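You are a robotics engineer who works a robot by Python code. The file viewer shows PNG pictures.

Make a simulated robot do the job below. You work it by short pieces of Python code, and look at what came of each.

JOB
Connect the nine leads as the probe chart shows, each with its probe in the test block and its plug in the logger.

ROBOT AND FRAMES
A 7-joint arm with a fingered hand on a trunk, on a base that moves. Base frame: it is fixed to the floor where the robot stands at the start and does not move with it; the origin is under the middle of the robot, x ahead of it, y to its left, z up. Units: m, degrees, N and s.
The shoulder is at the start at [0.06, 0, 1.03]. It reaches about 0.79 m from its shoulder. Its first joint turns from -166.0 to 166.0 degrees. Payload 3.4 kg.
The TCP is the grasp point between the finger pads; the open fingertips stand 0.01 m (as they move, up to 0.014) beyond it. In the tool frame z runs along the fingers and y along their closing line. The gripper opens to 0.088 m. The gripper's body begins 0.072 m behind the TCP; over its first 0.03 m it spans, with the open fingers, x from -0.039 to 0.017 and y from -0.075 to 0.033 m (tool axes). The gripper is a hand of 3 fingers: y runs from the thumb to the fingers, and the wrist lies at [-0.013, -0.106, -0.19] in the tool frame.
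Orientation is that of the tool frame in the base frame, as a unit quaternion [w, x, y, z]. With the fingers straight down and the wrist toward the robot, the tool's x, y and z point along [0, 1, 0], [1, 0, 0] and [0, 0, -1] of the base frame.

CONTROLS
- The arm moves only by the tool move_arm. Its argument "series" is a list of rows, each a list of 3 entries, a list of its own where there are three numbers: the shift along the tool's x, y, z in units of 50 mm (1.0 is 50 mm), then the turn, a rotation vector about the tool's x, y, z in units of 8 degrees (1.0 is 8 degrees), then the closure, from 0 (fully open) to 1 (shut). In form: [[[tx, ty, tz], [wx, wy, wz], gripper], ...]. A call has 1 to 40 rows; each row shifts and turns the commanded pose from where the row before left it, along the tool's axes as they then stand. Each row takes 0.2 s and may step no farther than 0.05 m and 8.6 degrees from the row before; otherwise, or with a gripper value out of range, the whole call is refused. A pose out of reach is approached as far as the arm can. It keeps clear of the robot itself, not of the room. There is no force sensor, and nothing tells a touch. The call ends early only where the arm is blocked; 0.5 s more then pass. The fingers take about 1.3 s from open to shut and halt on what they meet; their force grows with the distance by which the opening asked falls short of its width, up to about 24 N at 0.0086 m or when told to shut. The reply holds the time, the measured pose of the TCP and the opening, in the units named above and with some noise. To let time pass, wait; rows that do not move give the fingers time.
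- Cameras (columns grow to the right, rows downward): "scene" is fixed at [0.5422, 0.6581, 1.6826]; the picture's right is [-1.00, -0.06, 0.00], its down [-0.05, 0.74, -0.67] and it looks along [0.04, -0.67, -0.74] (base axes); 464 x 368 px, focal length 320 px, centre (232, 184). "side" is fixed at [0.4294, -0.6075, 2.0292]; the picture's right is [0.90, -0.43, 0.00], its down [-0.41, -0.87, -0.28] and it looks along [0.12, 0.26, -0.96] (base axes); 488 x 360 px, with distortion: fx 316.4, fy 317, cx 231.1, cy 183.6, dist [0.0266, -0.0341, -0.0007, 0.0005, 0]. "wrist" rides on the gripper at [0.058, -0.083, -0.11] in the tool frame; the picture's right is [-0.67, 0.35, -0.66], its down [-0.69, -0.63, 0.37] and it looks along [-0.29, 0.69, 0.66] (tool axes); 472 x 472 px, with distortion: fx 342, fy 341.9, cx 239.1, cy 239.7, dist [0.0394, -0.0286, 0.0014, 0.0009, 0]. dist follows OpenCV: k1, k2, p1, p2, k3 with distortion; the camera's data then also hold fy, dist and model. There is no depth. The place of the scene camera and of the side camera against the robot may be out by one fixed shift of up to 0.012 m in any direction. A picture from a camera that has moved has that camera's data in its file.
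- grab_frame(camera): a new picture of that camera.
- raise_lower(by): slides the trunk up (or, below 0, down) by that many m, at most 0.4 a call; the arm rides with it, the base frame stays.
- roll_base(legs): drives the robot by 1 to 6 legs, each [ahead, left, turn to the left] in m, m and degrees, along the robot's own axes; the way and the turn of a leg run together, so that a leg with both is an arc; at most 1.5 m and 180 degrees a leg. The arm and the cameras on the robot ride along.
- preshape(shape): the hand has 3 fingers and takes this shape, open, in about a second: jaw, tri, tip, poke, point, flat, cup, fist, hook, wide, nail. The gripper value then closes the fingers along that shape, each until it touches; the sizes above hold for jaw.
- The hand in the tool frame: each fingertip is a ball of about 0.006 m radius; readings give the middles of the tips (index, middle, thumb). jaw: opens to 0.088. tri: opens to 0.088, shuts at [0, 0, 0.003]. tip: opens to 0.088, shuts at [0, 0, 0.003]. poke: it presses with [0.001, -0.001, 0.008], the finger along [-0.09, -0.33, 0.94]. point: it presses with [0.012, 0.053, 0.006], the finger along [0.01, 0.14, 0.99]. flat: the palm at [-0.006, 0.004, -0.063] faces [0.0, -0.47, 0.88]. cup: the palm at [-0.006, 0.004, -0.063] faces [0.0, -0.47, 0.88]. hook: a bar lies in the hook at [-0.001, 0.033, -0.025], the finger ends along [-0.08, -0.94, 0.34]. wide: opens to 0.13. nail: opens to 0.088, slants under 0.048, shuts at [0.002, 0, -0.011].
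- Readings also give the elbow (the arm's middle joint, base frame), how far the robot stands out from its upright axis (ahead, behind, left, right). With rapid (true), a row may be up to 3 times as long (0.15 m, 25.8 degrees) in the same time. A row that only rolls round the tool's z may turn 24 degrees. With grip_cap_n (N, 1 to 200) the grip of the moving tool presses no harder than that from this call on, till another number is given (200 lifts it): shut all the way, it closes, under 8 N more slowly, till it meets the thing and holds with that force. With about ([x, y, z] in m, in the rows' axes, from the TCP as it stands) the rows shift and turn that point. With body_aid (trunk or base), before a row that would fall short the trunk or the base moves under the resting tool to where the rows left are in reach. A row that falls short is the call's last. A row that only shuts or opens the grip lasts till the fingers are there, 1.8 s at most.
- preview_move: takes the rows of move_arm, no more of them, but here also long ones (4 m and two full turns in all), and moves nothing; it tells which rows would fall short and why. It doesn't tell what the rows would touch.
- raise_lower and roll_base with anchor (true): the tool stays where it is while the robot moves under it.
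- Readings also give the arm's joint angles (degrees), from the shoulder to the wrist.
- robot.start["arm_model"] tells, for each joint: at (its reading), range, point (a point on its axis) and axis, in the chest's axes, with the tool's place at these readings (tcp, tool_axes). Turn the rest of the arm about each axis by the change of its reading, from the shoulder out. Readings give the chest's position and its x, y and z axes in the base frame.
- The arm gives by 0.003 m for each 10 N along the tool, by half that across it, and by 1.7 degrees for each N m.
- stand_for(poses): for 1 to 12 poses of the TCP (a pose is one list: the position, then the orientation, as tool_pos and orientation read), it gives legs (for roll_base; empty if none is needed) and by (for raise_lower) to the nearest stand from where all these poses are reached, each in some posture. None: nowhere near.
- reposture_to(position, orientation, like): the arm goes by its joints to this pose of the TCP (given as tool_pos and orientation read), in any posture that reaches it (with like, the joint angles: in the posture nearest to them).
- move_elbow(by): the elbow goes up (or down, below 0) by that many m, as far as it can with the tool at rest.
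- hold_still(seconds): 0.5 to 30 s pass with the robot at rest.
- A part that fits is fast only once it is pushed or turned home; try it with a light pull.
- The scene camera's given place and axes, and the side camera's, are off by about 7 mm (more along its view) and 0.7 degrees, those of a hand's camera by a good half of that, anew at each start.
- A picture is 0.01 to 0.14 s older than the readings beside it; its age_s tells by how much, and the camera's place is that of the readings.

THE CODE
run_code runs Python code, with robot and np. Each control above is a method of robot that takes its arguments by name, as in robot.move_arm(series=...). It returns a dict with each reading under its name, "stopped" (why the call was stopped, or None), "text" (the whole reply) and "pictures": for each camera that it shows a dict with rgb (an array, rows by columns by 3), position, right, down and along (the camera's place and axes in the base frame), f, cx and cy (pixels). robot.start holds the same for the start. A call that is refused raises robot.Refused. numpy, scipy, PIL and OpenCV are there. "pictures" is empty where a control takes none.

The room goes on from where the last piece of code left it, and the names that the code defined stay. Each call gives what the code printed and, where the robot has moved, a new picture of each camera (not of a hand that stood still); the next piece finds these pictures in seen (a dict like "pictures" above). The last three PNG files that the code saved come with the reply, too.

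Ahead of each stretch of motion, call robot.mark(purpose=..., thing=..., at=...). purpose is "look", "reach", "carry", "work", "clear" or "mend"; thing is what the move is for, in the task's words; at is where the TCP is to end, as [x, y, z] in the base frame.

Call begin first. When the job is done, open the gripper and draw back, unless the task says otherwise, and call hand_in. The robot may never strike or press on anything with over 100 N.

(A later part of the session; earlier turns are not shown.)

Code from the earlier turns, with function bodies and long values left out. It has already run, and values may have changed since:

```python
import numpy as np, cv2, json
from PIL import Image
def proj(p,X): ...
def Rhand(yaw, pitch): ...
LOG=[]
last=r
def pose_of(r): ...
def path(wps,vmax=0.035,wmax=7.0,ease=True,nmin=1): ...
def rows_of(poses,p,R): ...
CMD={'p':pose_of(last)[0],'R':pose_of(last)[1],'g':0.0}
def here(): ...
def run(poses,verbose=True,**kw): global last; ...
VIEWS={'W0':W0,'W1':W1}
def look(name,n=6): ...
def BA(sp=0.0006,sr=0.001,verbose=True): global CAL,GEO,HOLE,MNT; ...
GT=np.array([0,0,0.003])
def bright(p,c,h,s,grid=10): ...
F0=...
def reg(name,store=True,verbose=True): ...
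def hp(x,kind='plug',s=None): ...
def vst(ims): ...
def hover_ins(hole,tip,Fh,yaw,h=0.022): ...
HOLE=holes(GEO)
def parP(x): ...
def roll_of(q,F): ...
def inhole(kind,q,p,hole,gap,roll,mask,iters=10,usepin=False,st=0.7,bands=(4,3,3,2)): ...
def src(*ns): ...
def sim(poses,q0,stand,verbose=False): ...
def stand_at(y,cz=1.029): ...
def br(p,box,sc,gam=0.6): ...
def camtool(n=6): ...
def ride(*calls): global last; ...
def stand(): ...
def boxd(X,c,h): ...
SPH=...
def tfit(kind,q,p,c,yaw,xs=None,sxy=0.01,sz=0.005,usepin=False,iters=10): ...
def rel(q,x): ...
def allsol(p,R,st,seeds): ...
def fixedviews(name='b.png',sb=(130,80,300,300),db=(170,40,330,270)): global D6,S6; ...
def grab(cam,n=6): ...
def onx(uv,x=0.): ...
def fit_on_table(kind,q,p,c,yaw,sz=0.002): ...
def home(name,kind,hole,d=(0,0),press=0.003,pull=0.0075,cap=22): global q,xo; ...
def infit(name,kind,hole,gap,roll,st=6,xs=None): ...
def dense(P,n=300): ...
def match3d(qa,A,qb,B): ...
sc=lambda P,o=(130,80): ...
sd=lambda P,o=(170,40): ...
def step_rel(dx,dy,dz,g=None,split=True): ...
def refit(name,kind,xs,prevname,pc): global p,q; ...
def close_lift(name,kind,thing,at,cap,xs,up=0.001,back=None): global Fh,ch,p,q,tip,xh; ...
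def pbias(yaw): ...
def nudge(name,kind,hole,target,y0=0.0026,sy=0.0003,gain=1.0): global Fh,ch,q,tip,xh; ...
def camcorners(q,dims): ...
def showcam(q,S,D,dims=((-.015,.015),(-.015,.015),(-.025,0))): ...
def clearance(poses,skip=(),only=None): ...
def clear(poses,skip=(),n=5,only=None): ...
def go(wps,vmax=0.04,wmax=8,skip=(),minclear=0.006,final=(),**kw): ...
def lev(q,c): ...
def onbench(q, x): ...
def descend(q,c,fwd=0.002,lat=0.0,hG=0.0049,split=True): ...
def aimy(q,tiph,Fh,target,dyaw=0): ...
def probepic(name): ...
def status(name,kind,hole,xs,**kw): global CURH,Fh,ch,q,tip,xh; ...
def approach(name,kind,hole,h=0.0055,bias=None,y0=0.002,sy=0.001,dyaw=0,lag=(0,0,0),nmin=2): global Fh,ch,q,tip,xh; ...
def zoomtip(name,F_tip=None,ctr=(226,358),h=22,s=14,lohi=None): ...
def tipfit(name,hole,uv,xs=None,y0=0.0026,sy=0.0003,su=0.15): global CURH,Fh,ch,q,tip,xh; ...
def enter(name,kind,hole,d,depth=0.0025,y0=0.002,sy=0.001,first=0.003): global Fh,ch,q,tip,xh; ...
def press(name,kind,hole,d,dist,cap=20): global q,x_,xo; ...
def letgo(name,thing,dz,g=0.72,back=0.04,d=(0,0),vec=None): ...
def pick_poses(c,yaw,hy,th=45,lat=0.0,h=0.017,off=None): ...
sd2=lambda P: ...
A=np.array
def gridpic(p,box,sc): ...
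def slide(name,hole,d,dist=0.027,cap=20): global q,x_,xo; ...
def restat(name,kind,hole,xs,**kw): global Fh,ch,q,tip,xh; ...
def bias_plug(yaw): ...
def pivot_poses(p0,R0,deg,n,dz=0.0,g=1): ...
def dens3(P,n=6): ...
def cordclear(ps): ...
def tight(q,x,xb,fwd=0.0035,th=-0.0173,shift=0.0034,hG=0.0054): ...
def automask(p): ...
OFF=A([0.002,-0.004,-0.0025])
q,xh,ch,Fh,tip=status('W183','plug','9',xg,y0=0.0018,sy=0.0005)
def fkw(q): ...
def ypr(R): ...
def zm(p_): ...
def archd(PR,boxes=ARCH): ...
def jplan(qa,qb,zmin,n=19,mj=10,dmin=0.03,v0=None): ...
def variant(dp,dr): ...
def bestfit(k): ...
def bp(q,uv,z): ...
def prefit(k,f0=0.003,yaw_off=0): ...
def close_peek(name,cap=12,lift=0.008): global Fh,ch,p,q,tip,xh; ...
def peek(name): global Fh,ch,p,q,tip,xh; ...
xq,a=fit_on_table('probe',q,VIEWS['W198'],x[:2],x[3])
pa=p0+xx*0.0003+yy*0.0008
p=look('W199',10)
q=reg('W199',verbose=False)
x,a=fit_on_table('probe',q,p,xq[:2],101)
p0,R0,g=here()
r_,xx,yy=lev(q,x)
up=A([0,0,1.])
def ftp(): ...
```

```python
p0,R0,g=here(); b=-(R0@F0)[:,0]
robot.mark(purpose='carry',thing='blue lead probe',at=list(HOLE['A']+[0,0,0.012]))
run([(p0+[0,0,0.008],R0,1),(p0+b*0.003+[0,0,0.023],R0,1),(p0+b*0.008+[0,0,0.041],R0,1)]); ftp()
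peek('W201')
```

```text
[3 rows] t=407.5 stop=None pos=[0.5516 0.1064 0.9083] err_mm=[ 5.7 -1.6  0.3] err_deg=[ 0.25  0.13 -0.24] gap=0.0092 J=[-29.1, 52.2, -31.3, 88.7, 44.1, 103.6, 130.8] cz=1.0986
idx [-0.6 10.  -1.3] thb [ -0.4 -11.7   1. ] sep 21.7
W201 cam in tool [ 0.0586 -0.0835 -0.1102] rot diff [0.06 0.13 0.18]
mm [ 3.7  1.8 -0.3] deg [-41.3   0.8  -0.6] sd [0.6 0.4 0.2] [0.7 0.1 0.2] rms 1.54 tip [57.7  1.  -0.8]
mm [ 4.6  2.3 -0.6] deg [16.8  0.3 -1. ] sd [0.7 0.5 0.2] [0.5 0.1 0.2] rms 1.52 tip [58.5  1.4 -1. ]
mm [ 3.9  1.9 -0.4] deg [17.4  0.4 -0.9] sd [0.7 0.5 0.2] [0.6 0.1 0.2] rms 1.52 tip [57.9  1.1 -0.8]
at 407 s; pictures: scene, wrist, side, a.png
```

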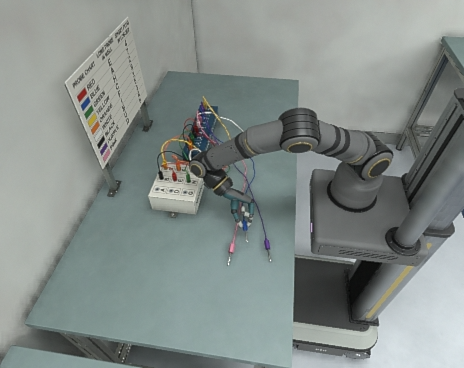

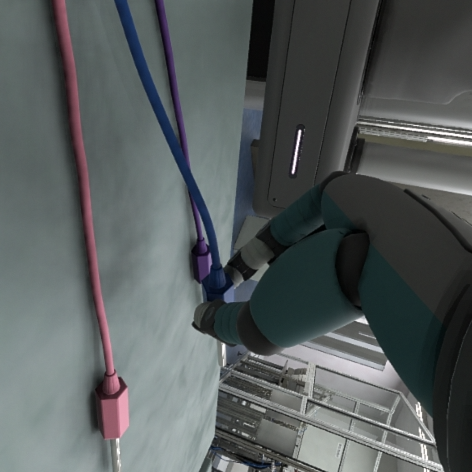

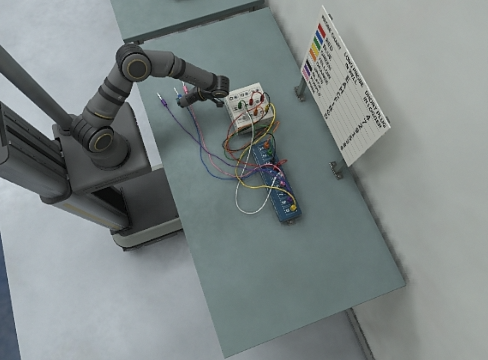

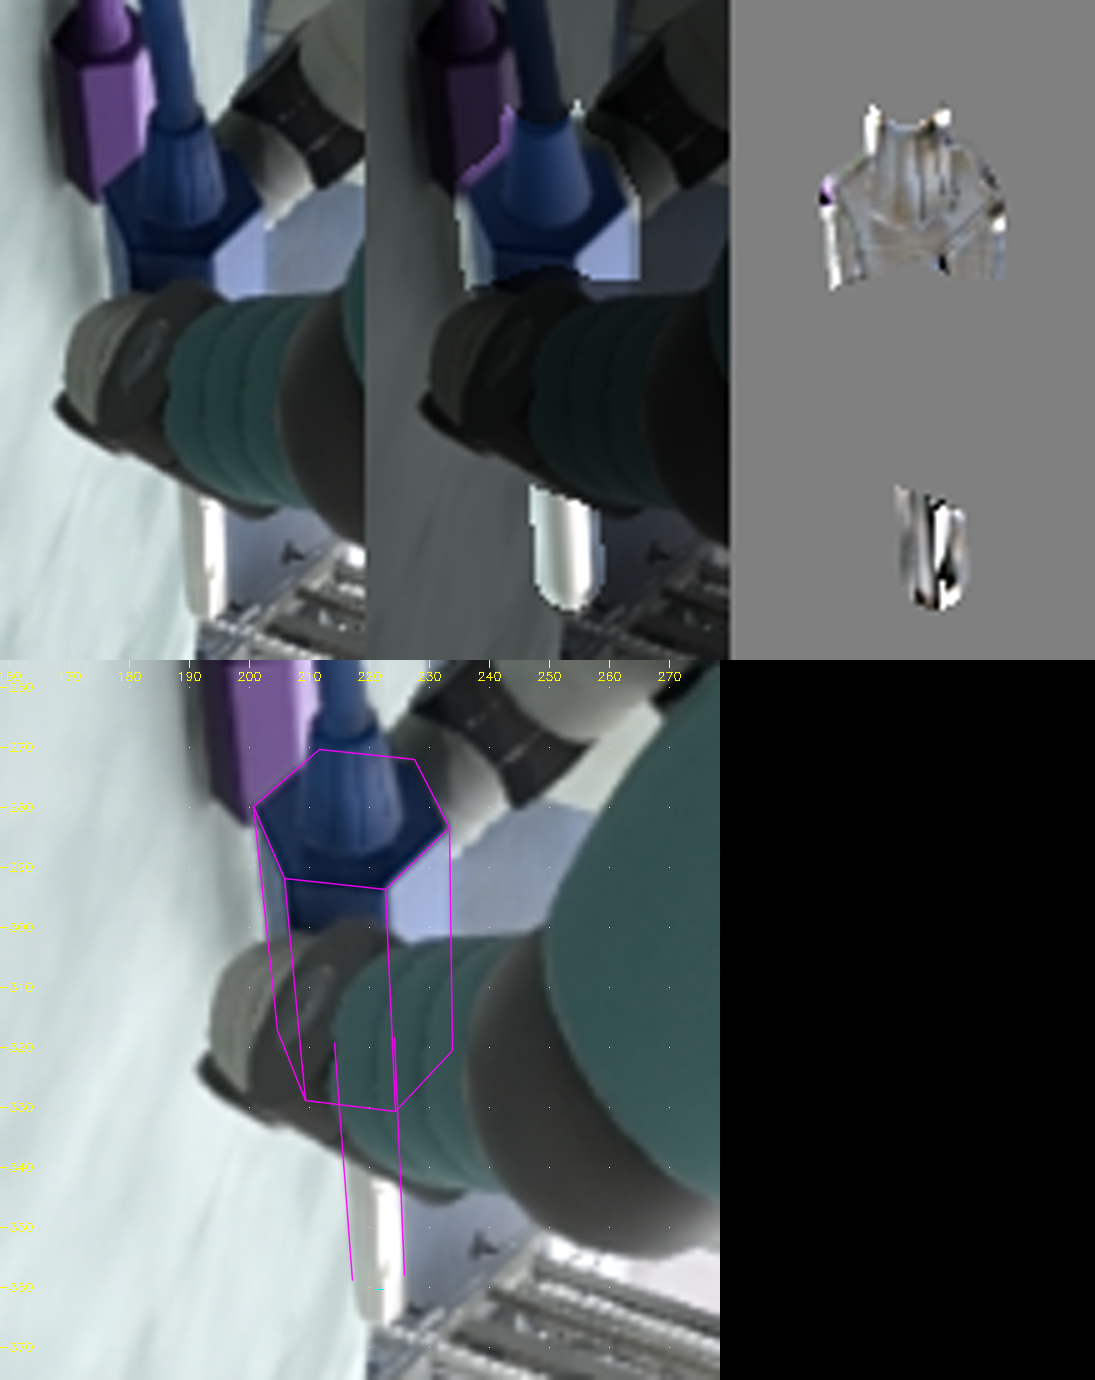

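```python
w1=[(A([0.555,0.05,1.015]),Rhand(-66,104),1),(A([0.605,-0.06,1.135]),Rhand(-42,68),1)]
go(w1,vmax=0.033,wmax=7); ftp()
peek('W202')
fixedviews('b.png',sb=(130,60,300,300))
```

```text
clear mm: [(44, 'cam', 'block', 0), (52, 'tcp', 'table', 0), (59, 'cam', 'H', 0), (63, 'thumb2', 'table', 0), (72, 'index', 'table', 0)]
[12 rows] t=410.4 stop=None pos=[ 0.6097 -0.0595  1.1336] err_mm=[ 4.7  0.5 -1.4] err_deg=[ 0.35  0.35 -0.25] gap=0.0085 J=[-61.6, 21.8, -57.1, 89.8, -21.9, 90.7, 141.2] cz=1.1005
idx [ 0.6 10.1 -0.6] thb [ -2.4 -11.2  -0.7] sep 21.3
W202 cam in tool [ 0.0588 -0.0827 -0.109 ] rot diff [0.1  0.03 0.04]
mm [ 5.9  4.4 -1.2] deg [-31.7  -2.5  -4.9] sd [0.6 0.4 0.2] [0.6 0.1 0.4] rms 1.31 tip [59.6  0.7  2.3]
mm [12.2  9.7 -3.8] deg [-4.4 -4.5 -6. ] sd [0.8 0.6 0.3] [1.  0.2 0.4] rms 1.48 tip [65.7  4.2  0.6]
mm [ 3.9  2.8 -0.4] deg [27.7 -4.3 -2.8] sd [0.7 0.5 0.3] [0.6 0.3 0.3] rms 1.29 tip [57.6 -0.7  2.9]
at 410 s; pictures: scene, wrist, side, a.png, b.png
```

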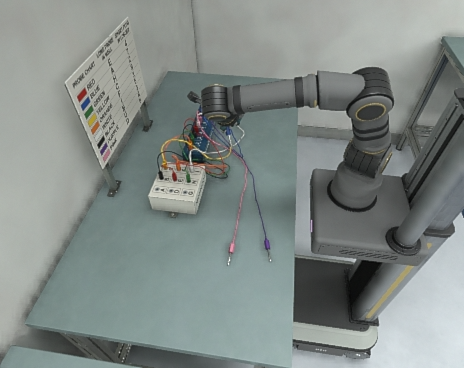

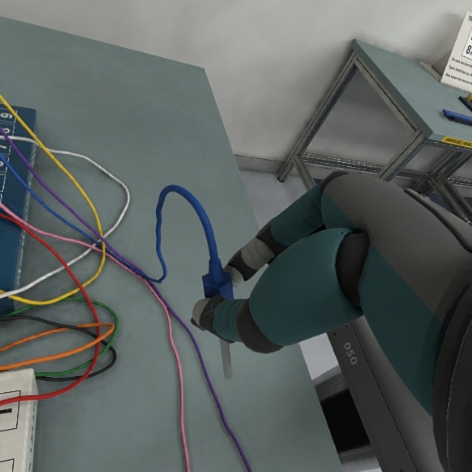

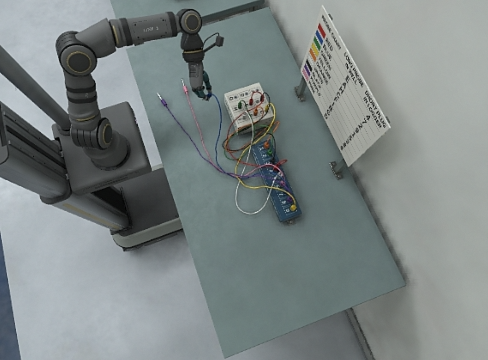

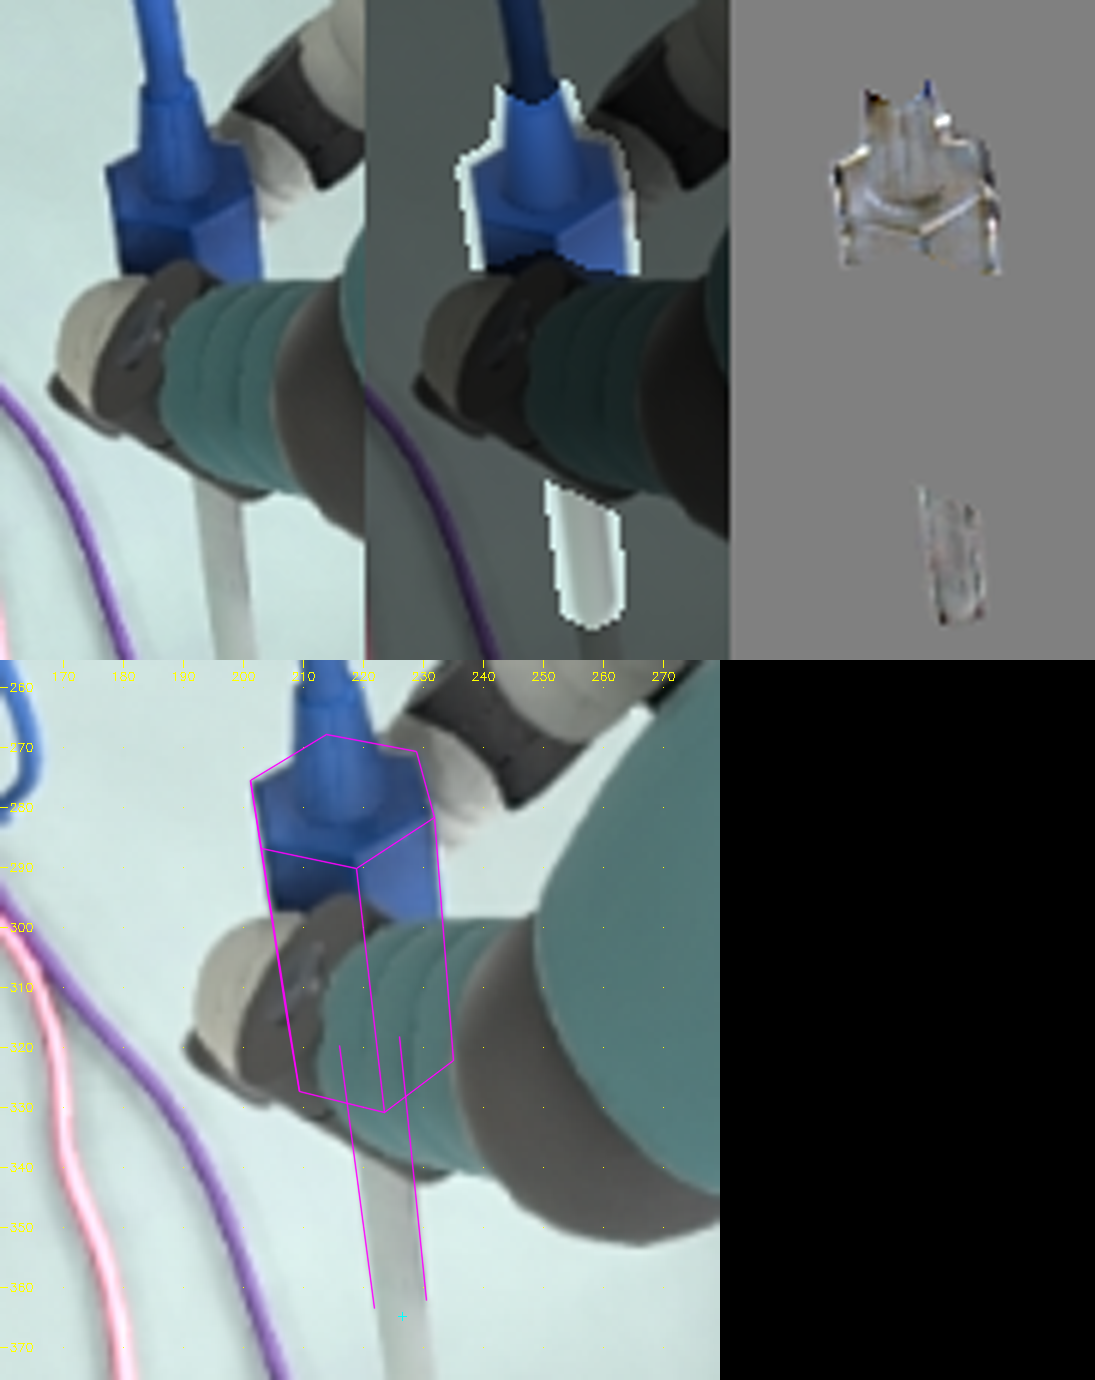

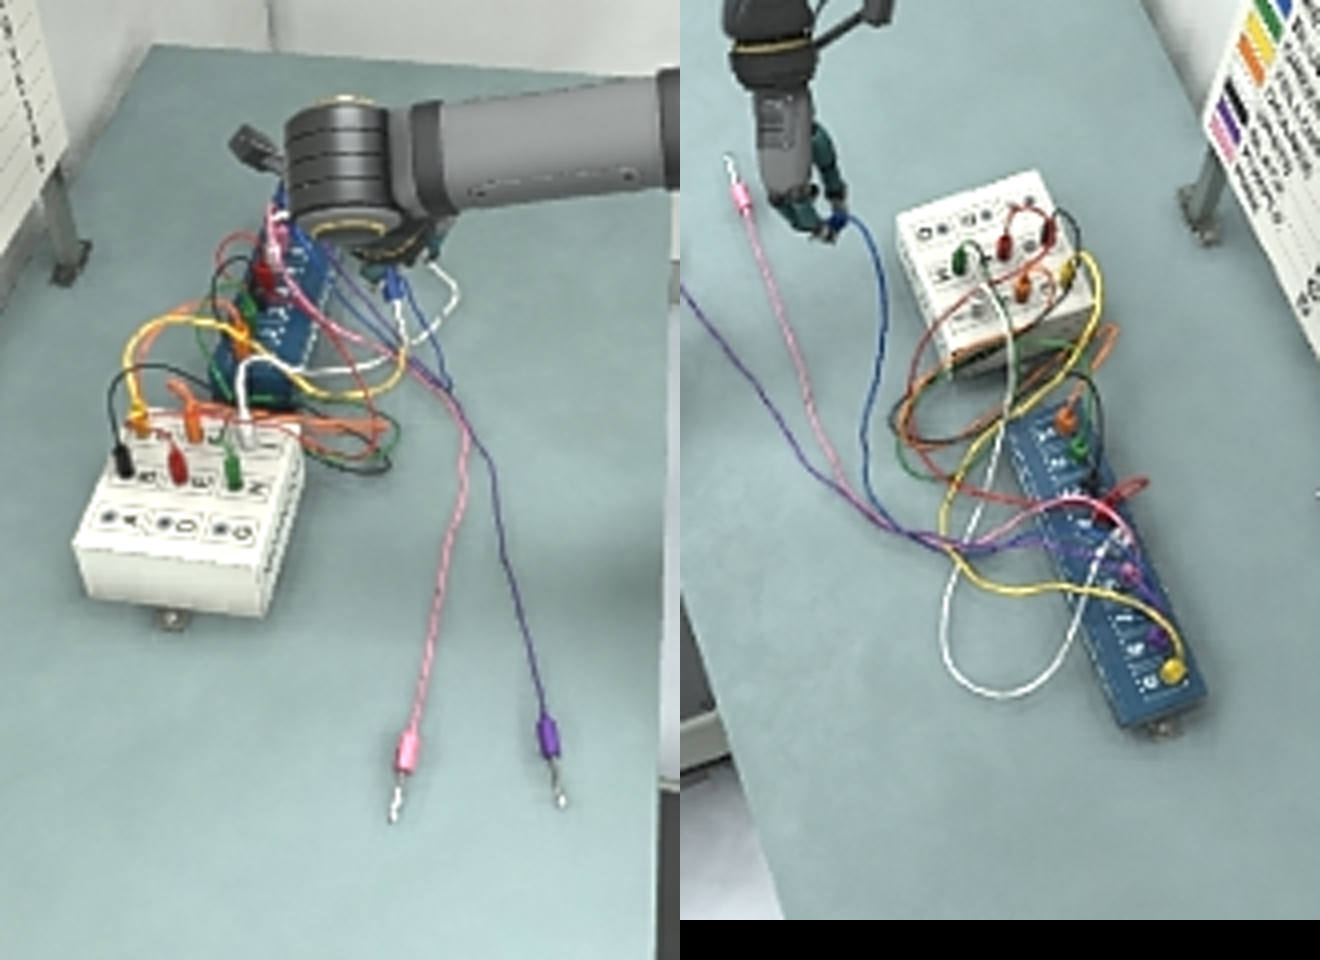

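```python
Image.fromarray(bright(VIEWS['W202'],(224,355),35,12)).save('b.png'); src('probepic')
```

```text
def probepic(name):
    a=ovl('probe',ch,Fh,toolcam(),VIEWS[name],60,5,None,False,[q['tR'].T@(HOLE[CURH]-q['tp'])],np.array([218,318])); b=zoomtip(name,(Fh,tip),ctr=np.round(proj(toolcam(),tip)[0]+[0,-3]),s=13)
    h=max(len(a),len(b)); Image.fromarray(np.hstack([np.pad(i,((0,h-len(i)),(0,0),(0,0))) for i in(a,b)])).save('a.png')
at 410 s; pictures: b.png
```

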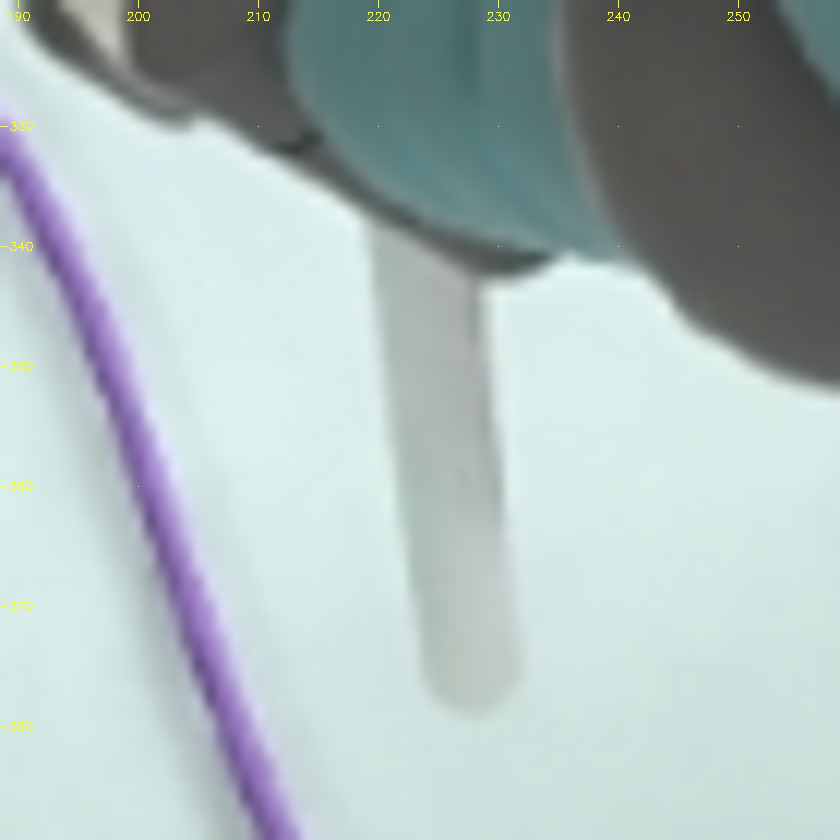

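```python
xs_=xh.copy(); xs_[5]=-10; xs_[4]=-2
tipfit('W202','A',A([227.9,375.2]),xs=xs_)
xg=xh.copy(); xg[4]-=2; ch,Fh,s_=hp(xg,'probe'); tip=ch+Fh[:,0]*(s_['L']/2+s_['pin'])
OFF[:]=[0.004,-0.0005,-0.001]
for yw in (0,-8,-15):
    pi_,Ri=hover_ins('A',tip,Fh,yw,0.02)
    w2=[(A([0.75,-0.035,1.125]),Rhand(-20,48),1),(pi_+[-0.004,-0.003,0.04],Ri,1),(pi_,Ri,1)]
    ps=path([here()]+w2,vmax=0.035,wmax=7); fin=[(pi_+[0,0,-0.066],Ri,1)]
    print(yw,ypr(Ri),pi_,len(ps),robot.preview_move(series=rows_of(ps+fin,CMD['p'],CMD['R']))['text'].split('\n')[0]); clear(fin,only=[k for k in SPH if k!='tcp'])
    print(sim(ps+fin,last['joint angles'],stand())[0].round(0))
```

```text
mm [ 5.2  2.6 -0.2] deg [ 28.8 -10.1  -8.7] rms 1.3 tip-hole [-242.7  -34.5  151.7] axis [-0.249  0.478 -0.842] sight [-310.6  -63.1]
0 (-1, 35, 11) [0.8297 0.0026 1.0094] 11 every row is in reach
clear mm: [(6, 'mid', 'E', 0), (10, 'thumb2', 'block', 0), (12, 'index', 'E', 0), (20, 'index', 'B', 0), (20, 'thumb', 'block', 0)]
[-60.  74. -58.  84. -35.  28. 172.]
-8 (-9, 35, 11) [0.8303 0.003  1.0094] 10 every row is in reach
clear mm: [(10, 'thumb2', 'block', 0), (12, 'mid', 'E', 0), (13, 'index', 'E', 0), (20, 'mid2', 'block', 0), (21, 'thumb', 'block', 0)]
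[-55.  73. -52.  74. -33.  41. 170.]
-15 (-16, 35, 11) [0.8309 0.0033 1.0094] 10 every row is in reach
clear mm: [(10, 'thumb2', 'block', 0), (15, 'index', 'E', 0), (17, 'mid', 'E', 0), (20, 'mid2', 'block', 0), (21, 'mid', 'block', 0)]
[-51.  75. -50.  64. -29.  53. 168.]
at 410 s; pictures: scene, wrist, side, a.png
```

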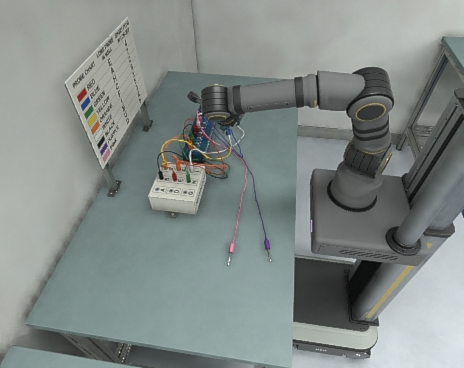

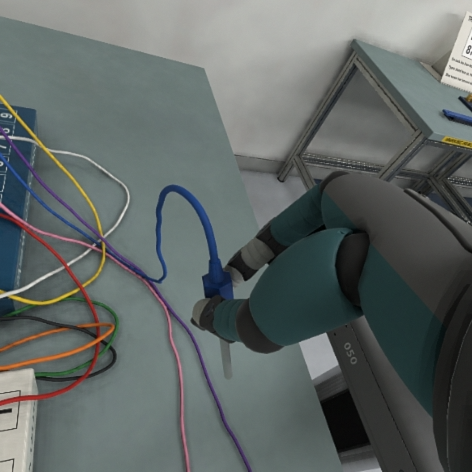

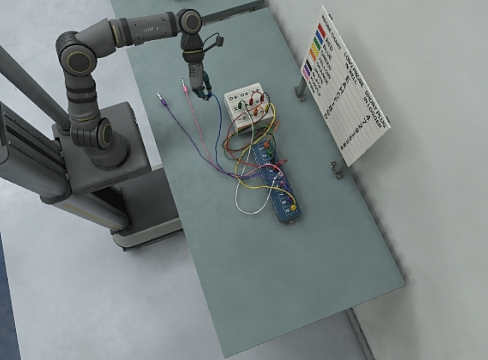

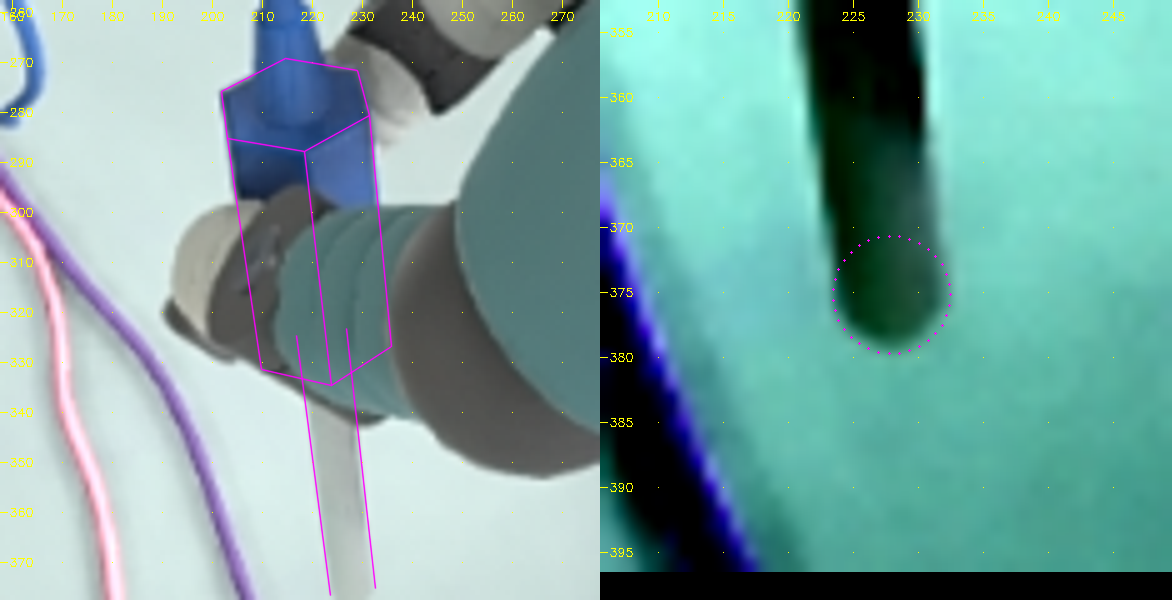

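```python
pi_,Ri=hover_ins('A',tip,Fh,-8,0.024)
w2=[(A([0.75,-0.035,1.12]),Rhand(-20,48),1),(pi_+[-0.004,-0.003,0.04],Ri,1),(pi_,Ri,1)]
go(w2,vmax=0.035,wmax=7,final=[(pi_+[0,0,-0.068],Ri,1)]); ftp()
q,xh,ch,Fh,tip=status('W203','probe','A',xg,y0=0.0026,sy=0.0003)
fixedviews('b.png',sb=(130,60,300,300))
```

```text
clear mm: [(63, 'tcp', 'B', 9), (66, 'mid', 'E', 9), (73, 'tcp', 'E', 9), (74, 'mid2', 'E', 9), (75, 'index', 'E', 9)]
clear mm: [(12, 'mid', 'E', 0), (12, 'thumb2', 'block', 0), (14, 'index', 'E', 0), (22, 'mid2', 'block', 0), (23, 'thumb', 'block', 0)]
[10 rows] t=413.0 stop=None pos=[0.8356 0.002  1.0119] err_mm=[ 5.3 -1.  -1.5] err_deg=[ 0.3   0.32 -0.14] gap=0.0083 J=[-54.9, 64.7, -54.1, 74.3, -31.9, 43.8, 161.0] cz=1.1005
idx [ 0.6 10.1 -0.6] thb [ -1.1 -10.2   1.6] sep 20.3
W203 cam in tool [ 0.0565 -0.0815 -0.108 ] rot diff [ 0.24  0.01 -0.01]
 tp-cmd [ 7.8 -1.3 -2.4]
mm [6.4 2.4 0.2] deg [23.8 -9.8 -5.6] sd [0.4 0.3 0.1] [0.8 0.4 0.4] rms 1.64 tip [59.3 -4.5  8.1]
  W203 tip-hole [ 3.6 -4.5 21.4] axis [ 0.003 -0.068 -0.998] sight line meets top at [ 10.1 -21.6] thumb (array([ 2, -2]), 0.92)
at 413 s; pictures: scene, wrist, side, a.png, b.png
```

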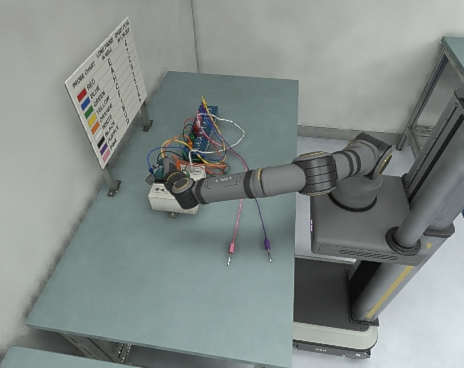

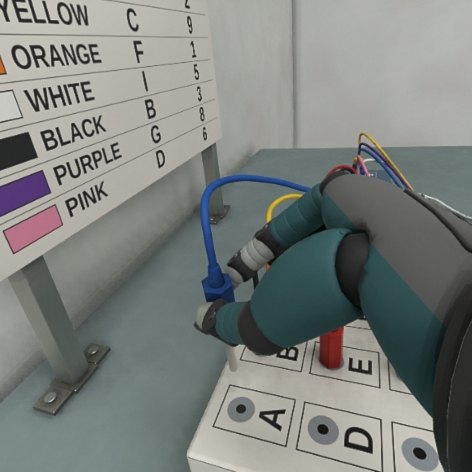

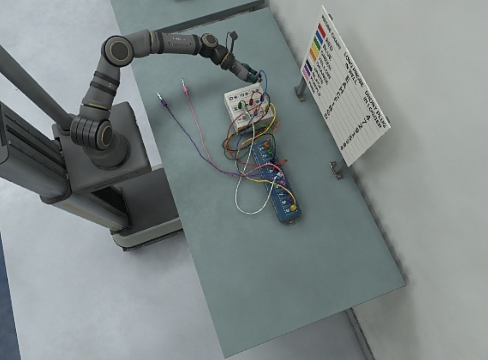

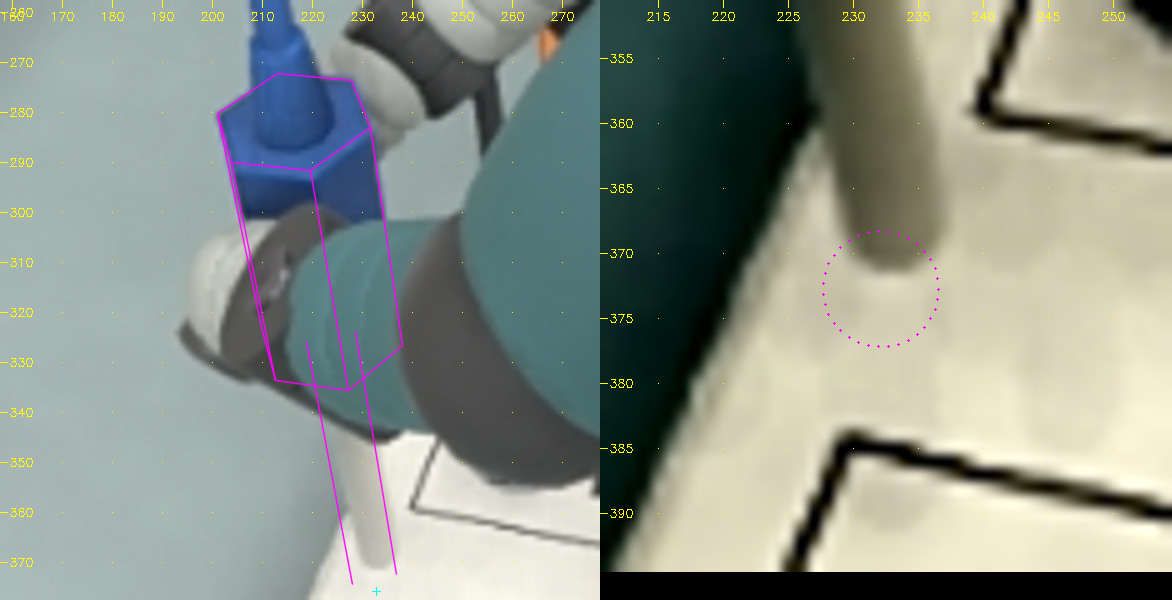

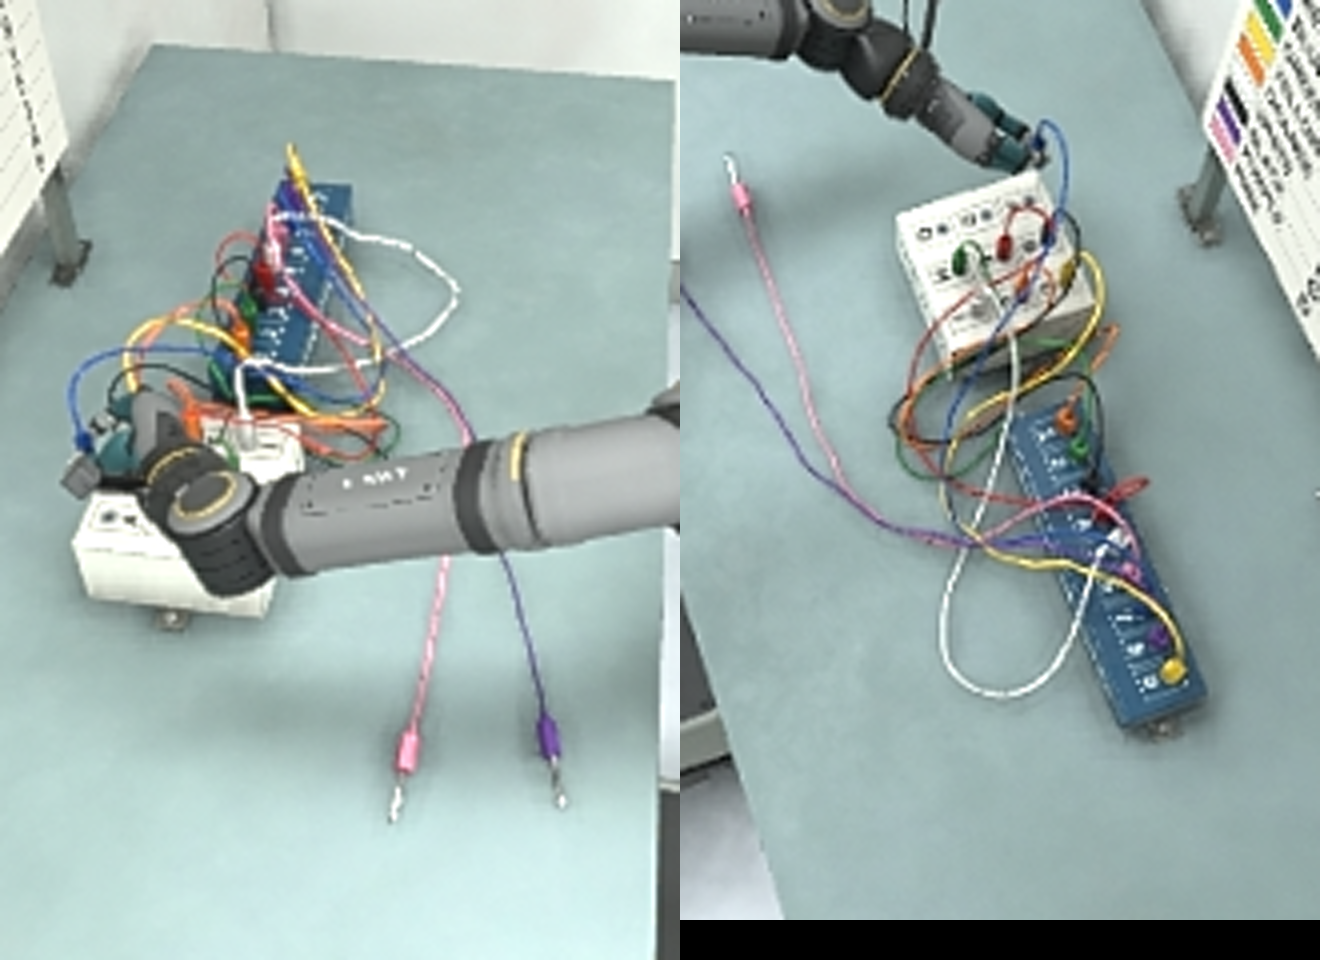

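```python
q=reg('W203')
tipfit('W203','A',A([232.8,367.2]))
a=bright(VIEWS['W203'],(255,400),60,7).copy(); 
print(proj(q,HOLE['A']),proj(q,HOLE['D']),proj(q,HOLE['G']))
Image.fromarray(a).save('b.png')
```

```text
W203 reg 20 feats {} d [2.1 2.1 0.7] [ 0.02  0.   -0.03] sd [0.1 0.1 0.2] tp-cmd [ 7.8 -1.3 -2.4]
mm [6.  2.5 0.4] deg [25.1 -8.  -2.3] rms 1.25 tip-hole [ 4.  -7.8 22.1] axis [ 0.014 -0.131 -0.991] sight [ 10.7 -26. ]
[[240.5029 408.7089]] [[322.5123 429.1918]] [[419.3515 453.4381]]
at 413 s; pictures: a.png, b.png
```

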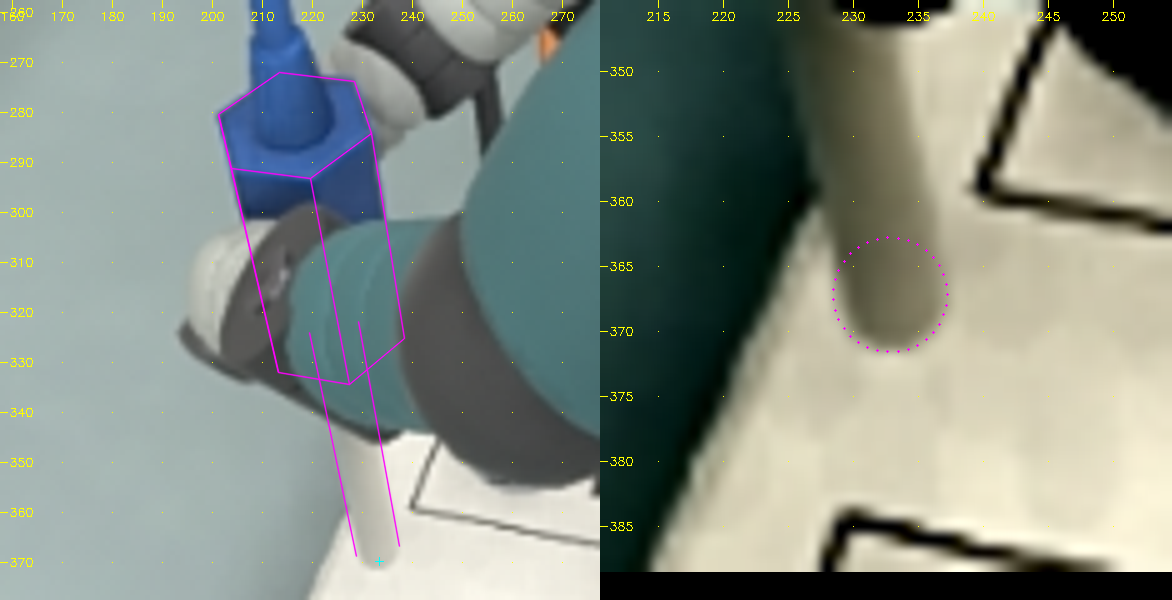

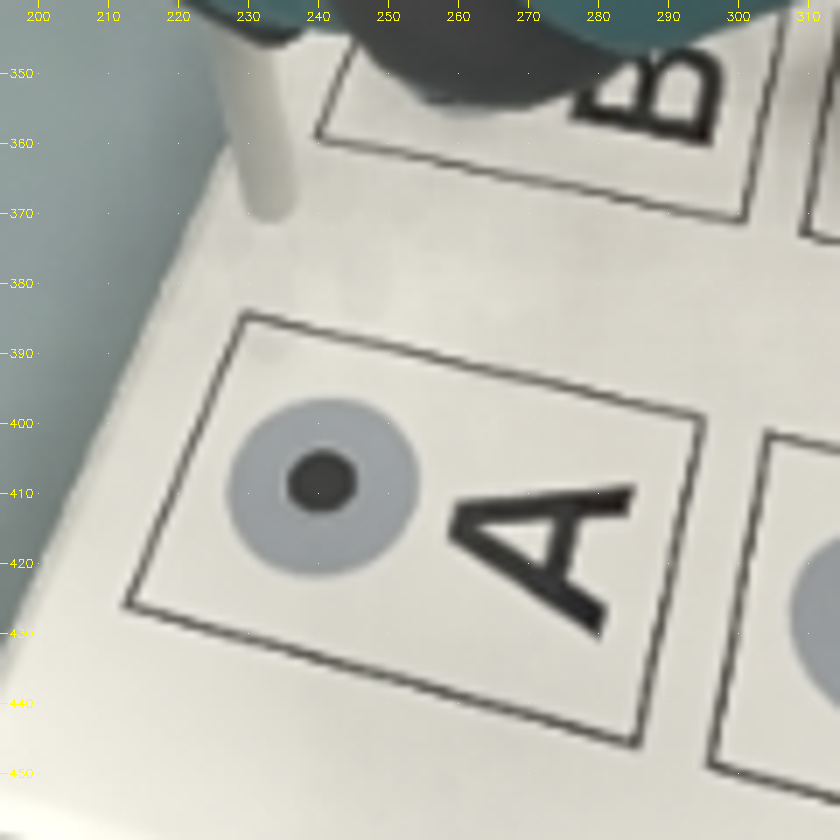

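```python
approach('W204','probe','A',h=0.0055,bias=pbias(-8),y0=0.0026,sy=0.0003); print(pbias(-8),ypr(CMD['R']))
```

```text
[2 rows] t=414.0 stop=None pos=[0.8304 0.0016 0.9959] err_mm=[ 3.7 -2.1 -1.9] err_deg=[ 0.19  0.21 -0.24] gap=0.0083 J=[-53.5, 61.3, -51.3, 77.0, -28.8, 40.5, 160.6] cz=1.1005
W204 cam in tool [ 0.0582 -0.0828 -0.1093] rot diff [ 0.11  0.04 -0.02]
 tp-cmd [ 6.4 -1.4 -2.2]
mm [6.  2.6 0.5] deg [24.7 -7.9 -1.6] sd [0.4 0.3 0.1] [0.6 0.2 0.2] rms 1.38 tip [59.4 -0.5  7.3]
  W204 tip-hole [-2.1  0.   5.8] axis [-0.001 -0.013 -1.   ] sight line meets top at [-0.6 -3.6] thumb (array([ 2, -2]), 0.94)
[-0.0005  0.0009  0.    ] (-9, 37, 4)
at 414 s; pictures: scene, wrist, side, a.png
```

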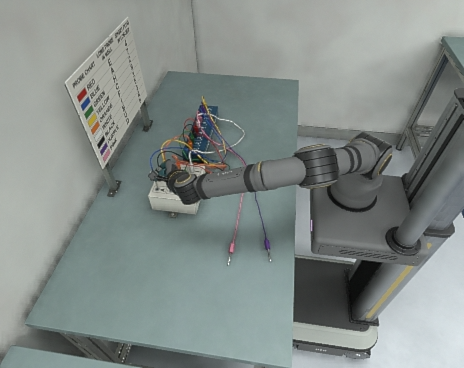

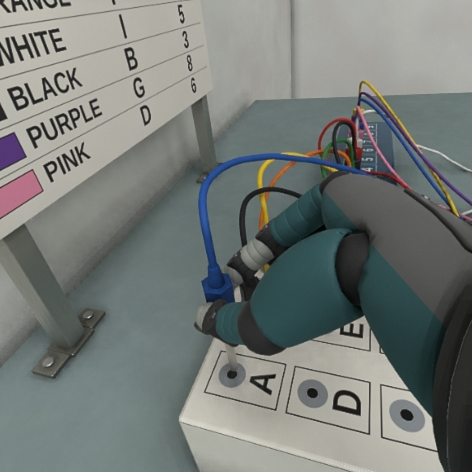

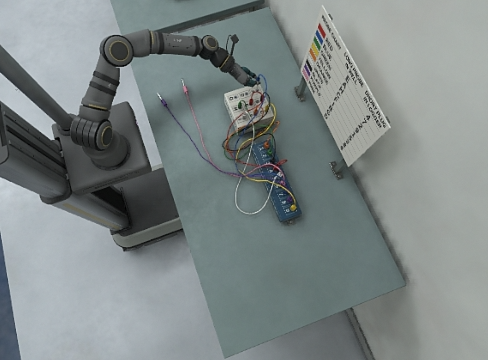

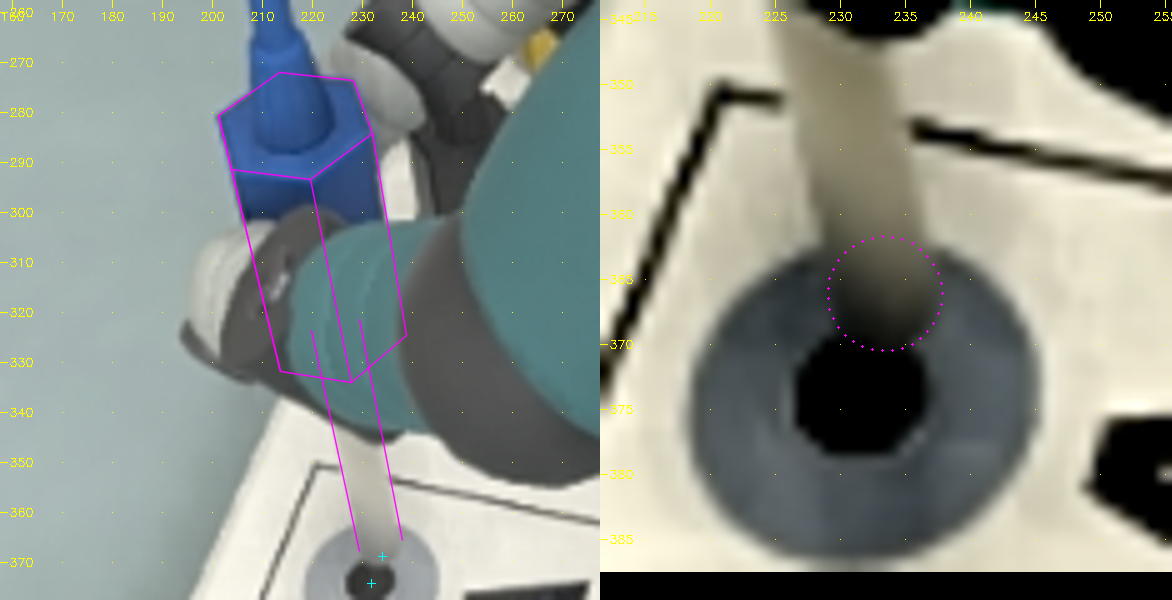

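```python
robot.mark(purpose='work',thing='blue lead probe',at=list(CMD['p']+[0,0,-0.046]))
enter('W205','probe','A',(0.0015,0.0005),depth=0.004,y0=0.0026,sy=0.0003)
```

```text
[3 rows] t=414.9 stop=None pos=[0.8331 0.0049 0.9869] err_mm=[ 4.9  0.7 -1.1] err_deg=[ 0.19  0.21 -0.24] gap=0.0083 J=[-53.0, 62.9, -50.9, 75.9, -28.4, 40.4, 161.2] cz=1.1005
W205 cam in tool [ 0.0591 -0.0818 -0.1079] rot diff [ 0.06 -0.02 -0.07]
 tp-cmd [ 7.2 -0.6 -1.7]
mm [5.9 2.7 0.5] deg [24.1 -7.   0.1] sd [0.4 0.3 0.1] [0.6 0.2 0.3] rms 1.29 tip [59.4  1.5  6.9]
  W205 tip-hole [ 0.4 -0.5 -3.4] axis [ 0.002 -0.046 -0.999] sight line meets top at [-0.5  1.6] thumb (array([ 2, -1]), 0.94)
at 415 s; pictures: scene, wrist, side, a.png
```

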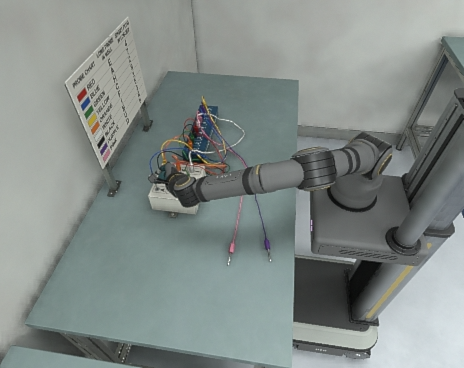

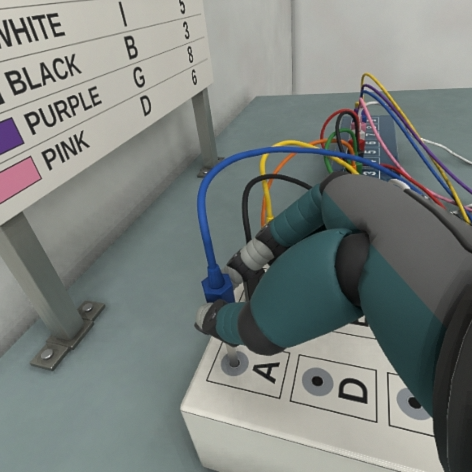

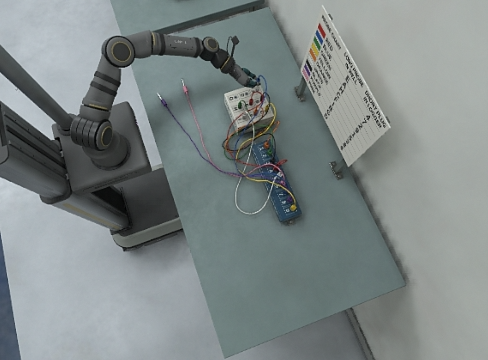

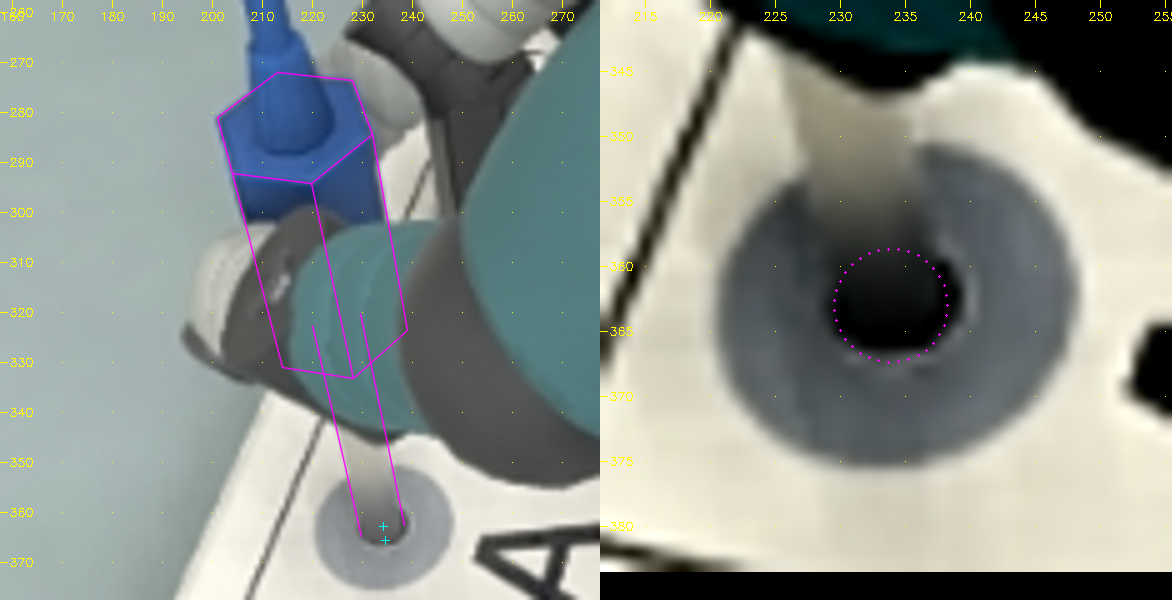

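```python
e_=slide('W206','A',(0.0002,-0.001)); print(e_*1000); ftp()
```

```text
[4 rows] t=416.3 stop=None pos=[0.8324 0.0006 0.9614] err_mm=[ 4.  -2.6  0.4] err_deg=[ 0.28  0.1  -0.18] gap=0.0078 J=[-53.7, 67.1, -52.5, 76.2, -25.7, 38.1, 162.8] cz=1.1004
W206 cam in tool [ 0.0581 -0.0829 -0.1101] rot diff [0.26 0.04 0.12]
 tp-cmd [ 5.5 -2.7  0.2]
  try 14.0 1.15  try 14.0 1.15
 in hole: lateral [-0.2 -0.1] gap mm 14.0 +- 0.4 roll,tilt [-217.6   -0.    -0.7] rms 1.15 centre in F0 [ 3.4  1.7 -0.4]
 thumb (array([ 0, -6]), 0.93)
 free tilt: lat [-0.3 -0.1] gap 14.0 ang [-217.9   -0.1   -0.5] sd [0.7 0.6 0.4] rms 1.15 centre off axis [-0.6 -0. ] in F0 [ 3.4  1.7 -0.3]
[-0.6004 -0.0442]
idx [-0.6  8.4 -0.8] thb [ -1.6 -11.5   0.1] sep 19.9
at 416 s; pictures: scene, wrist, side, a.png
```

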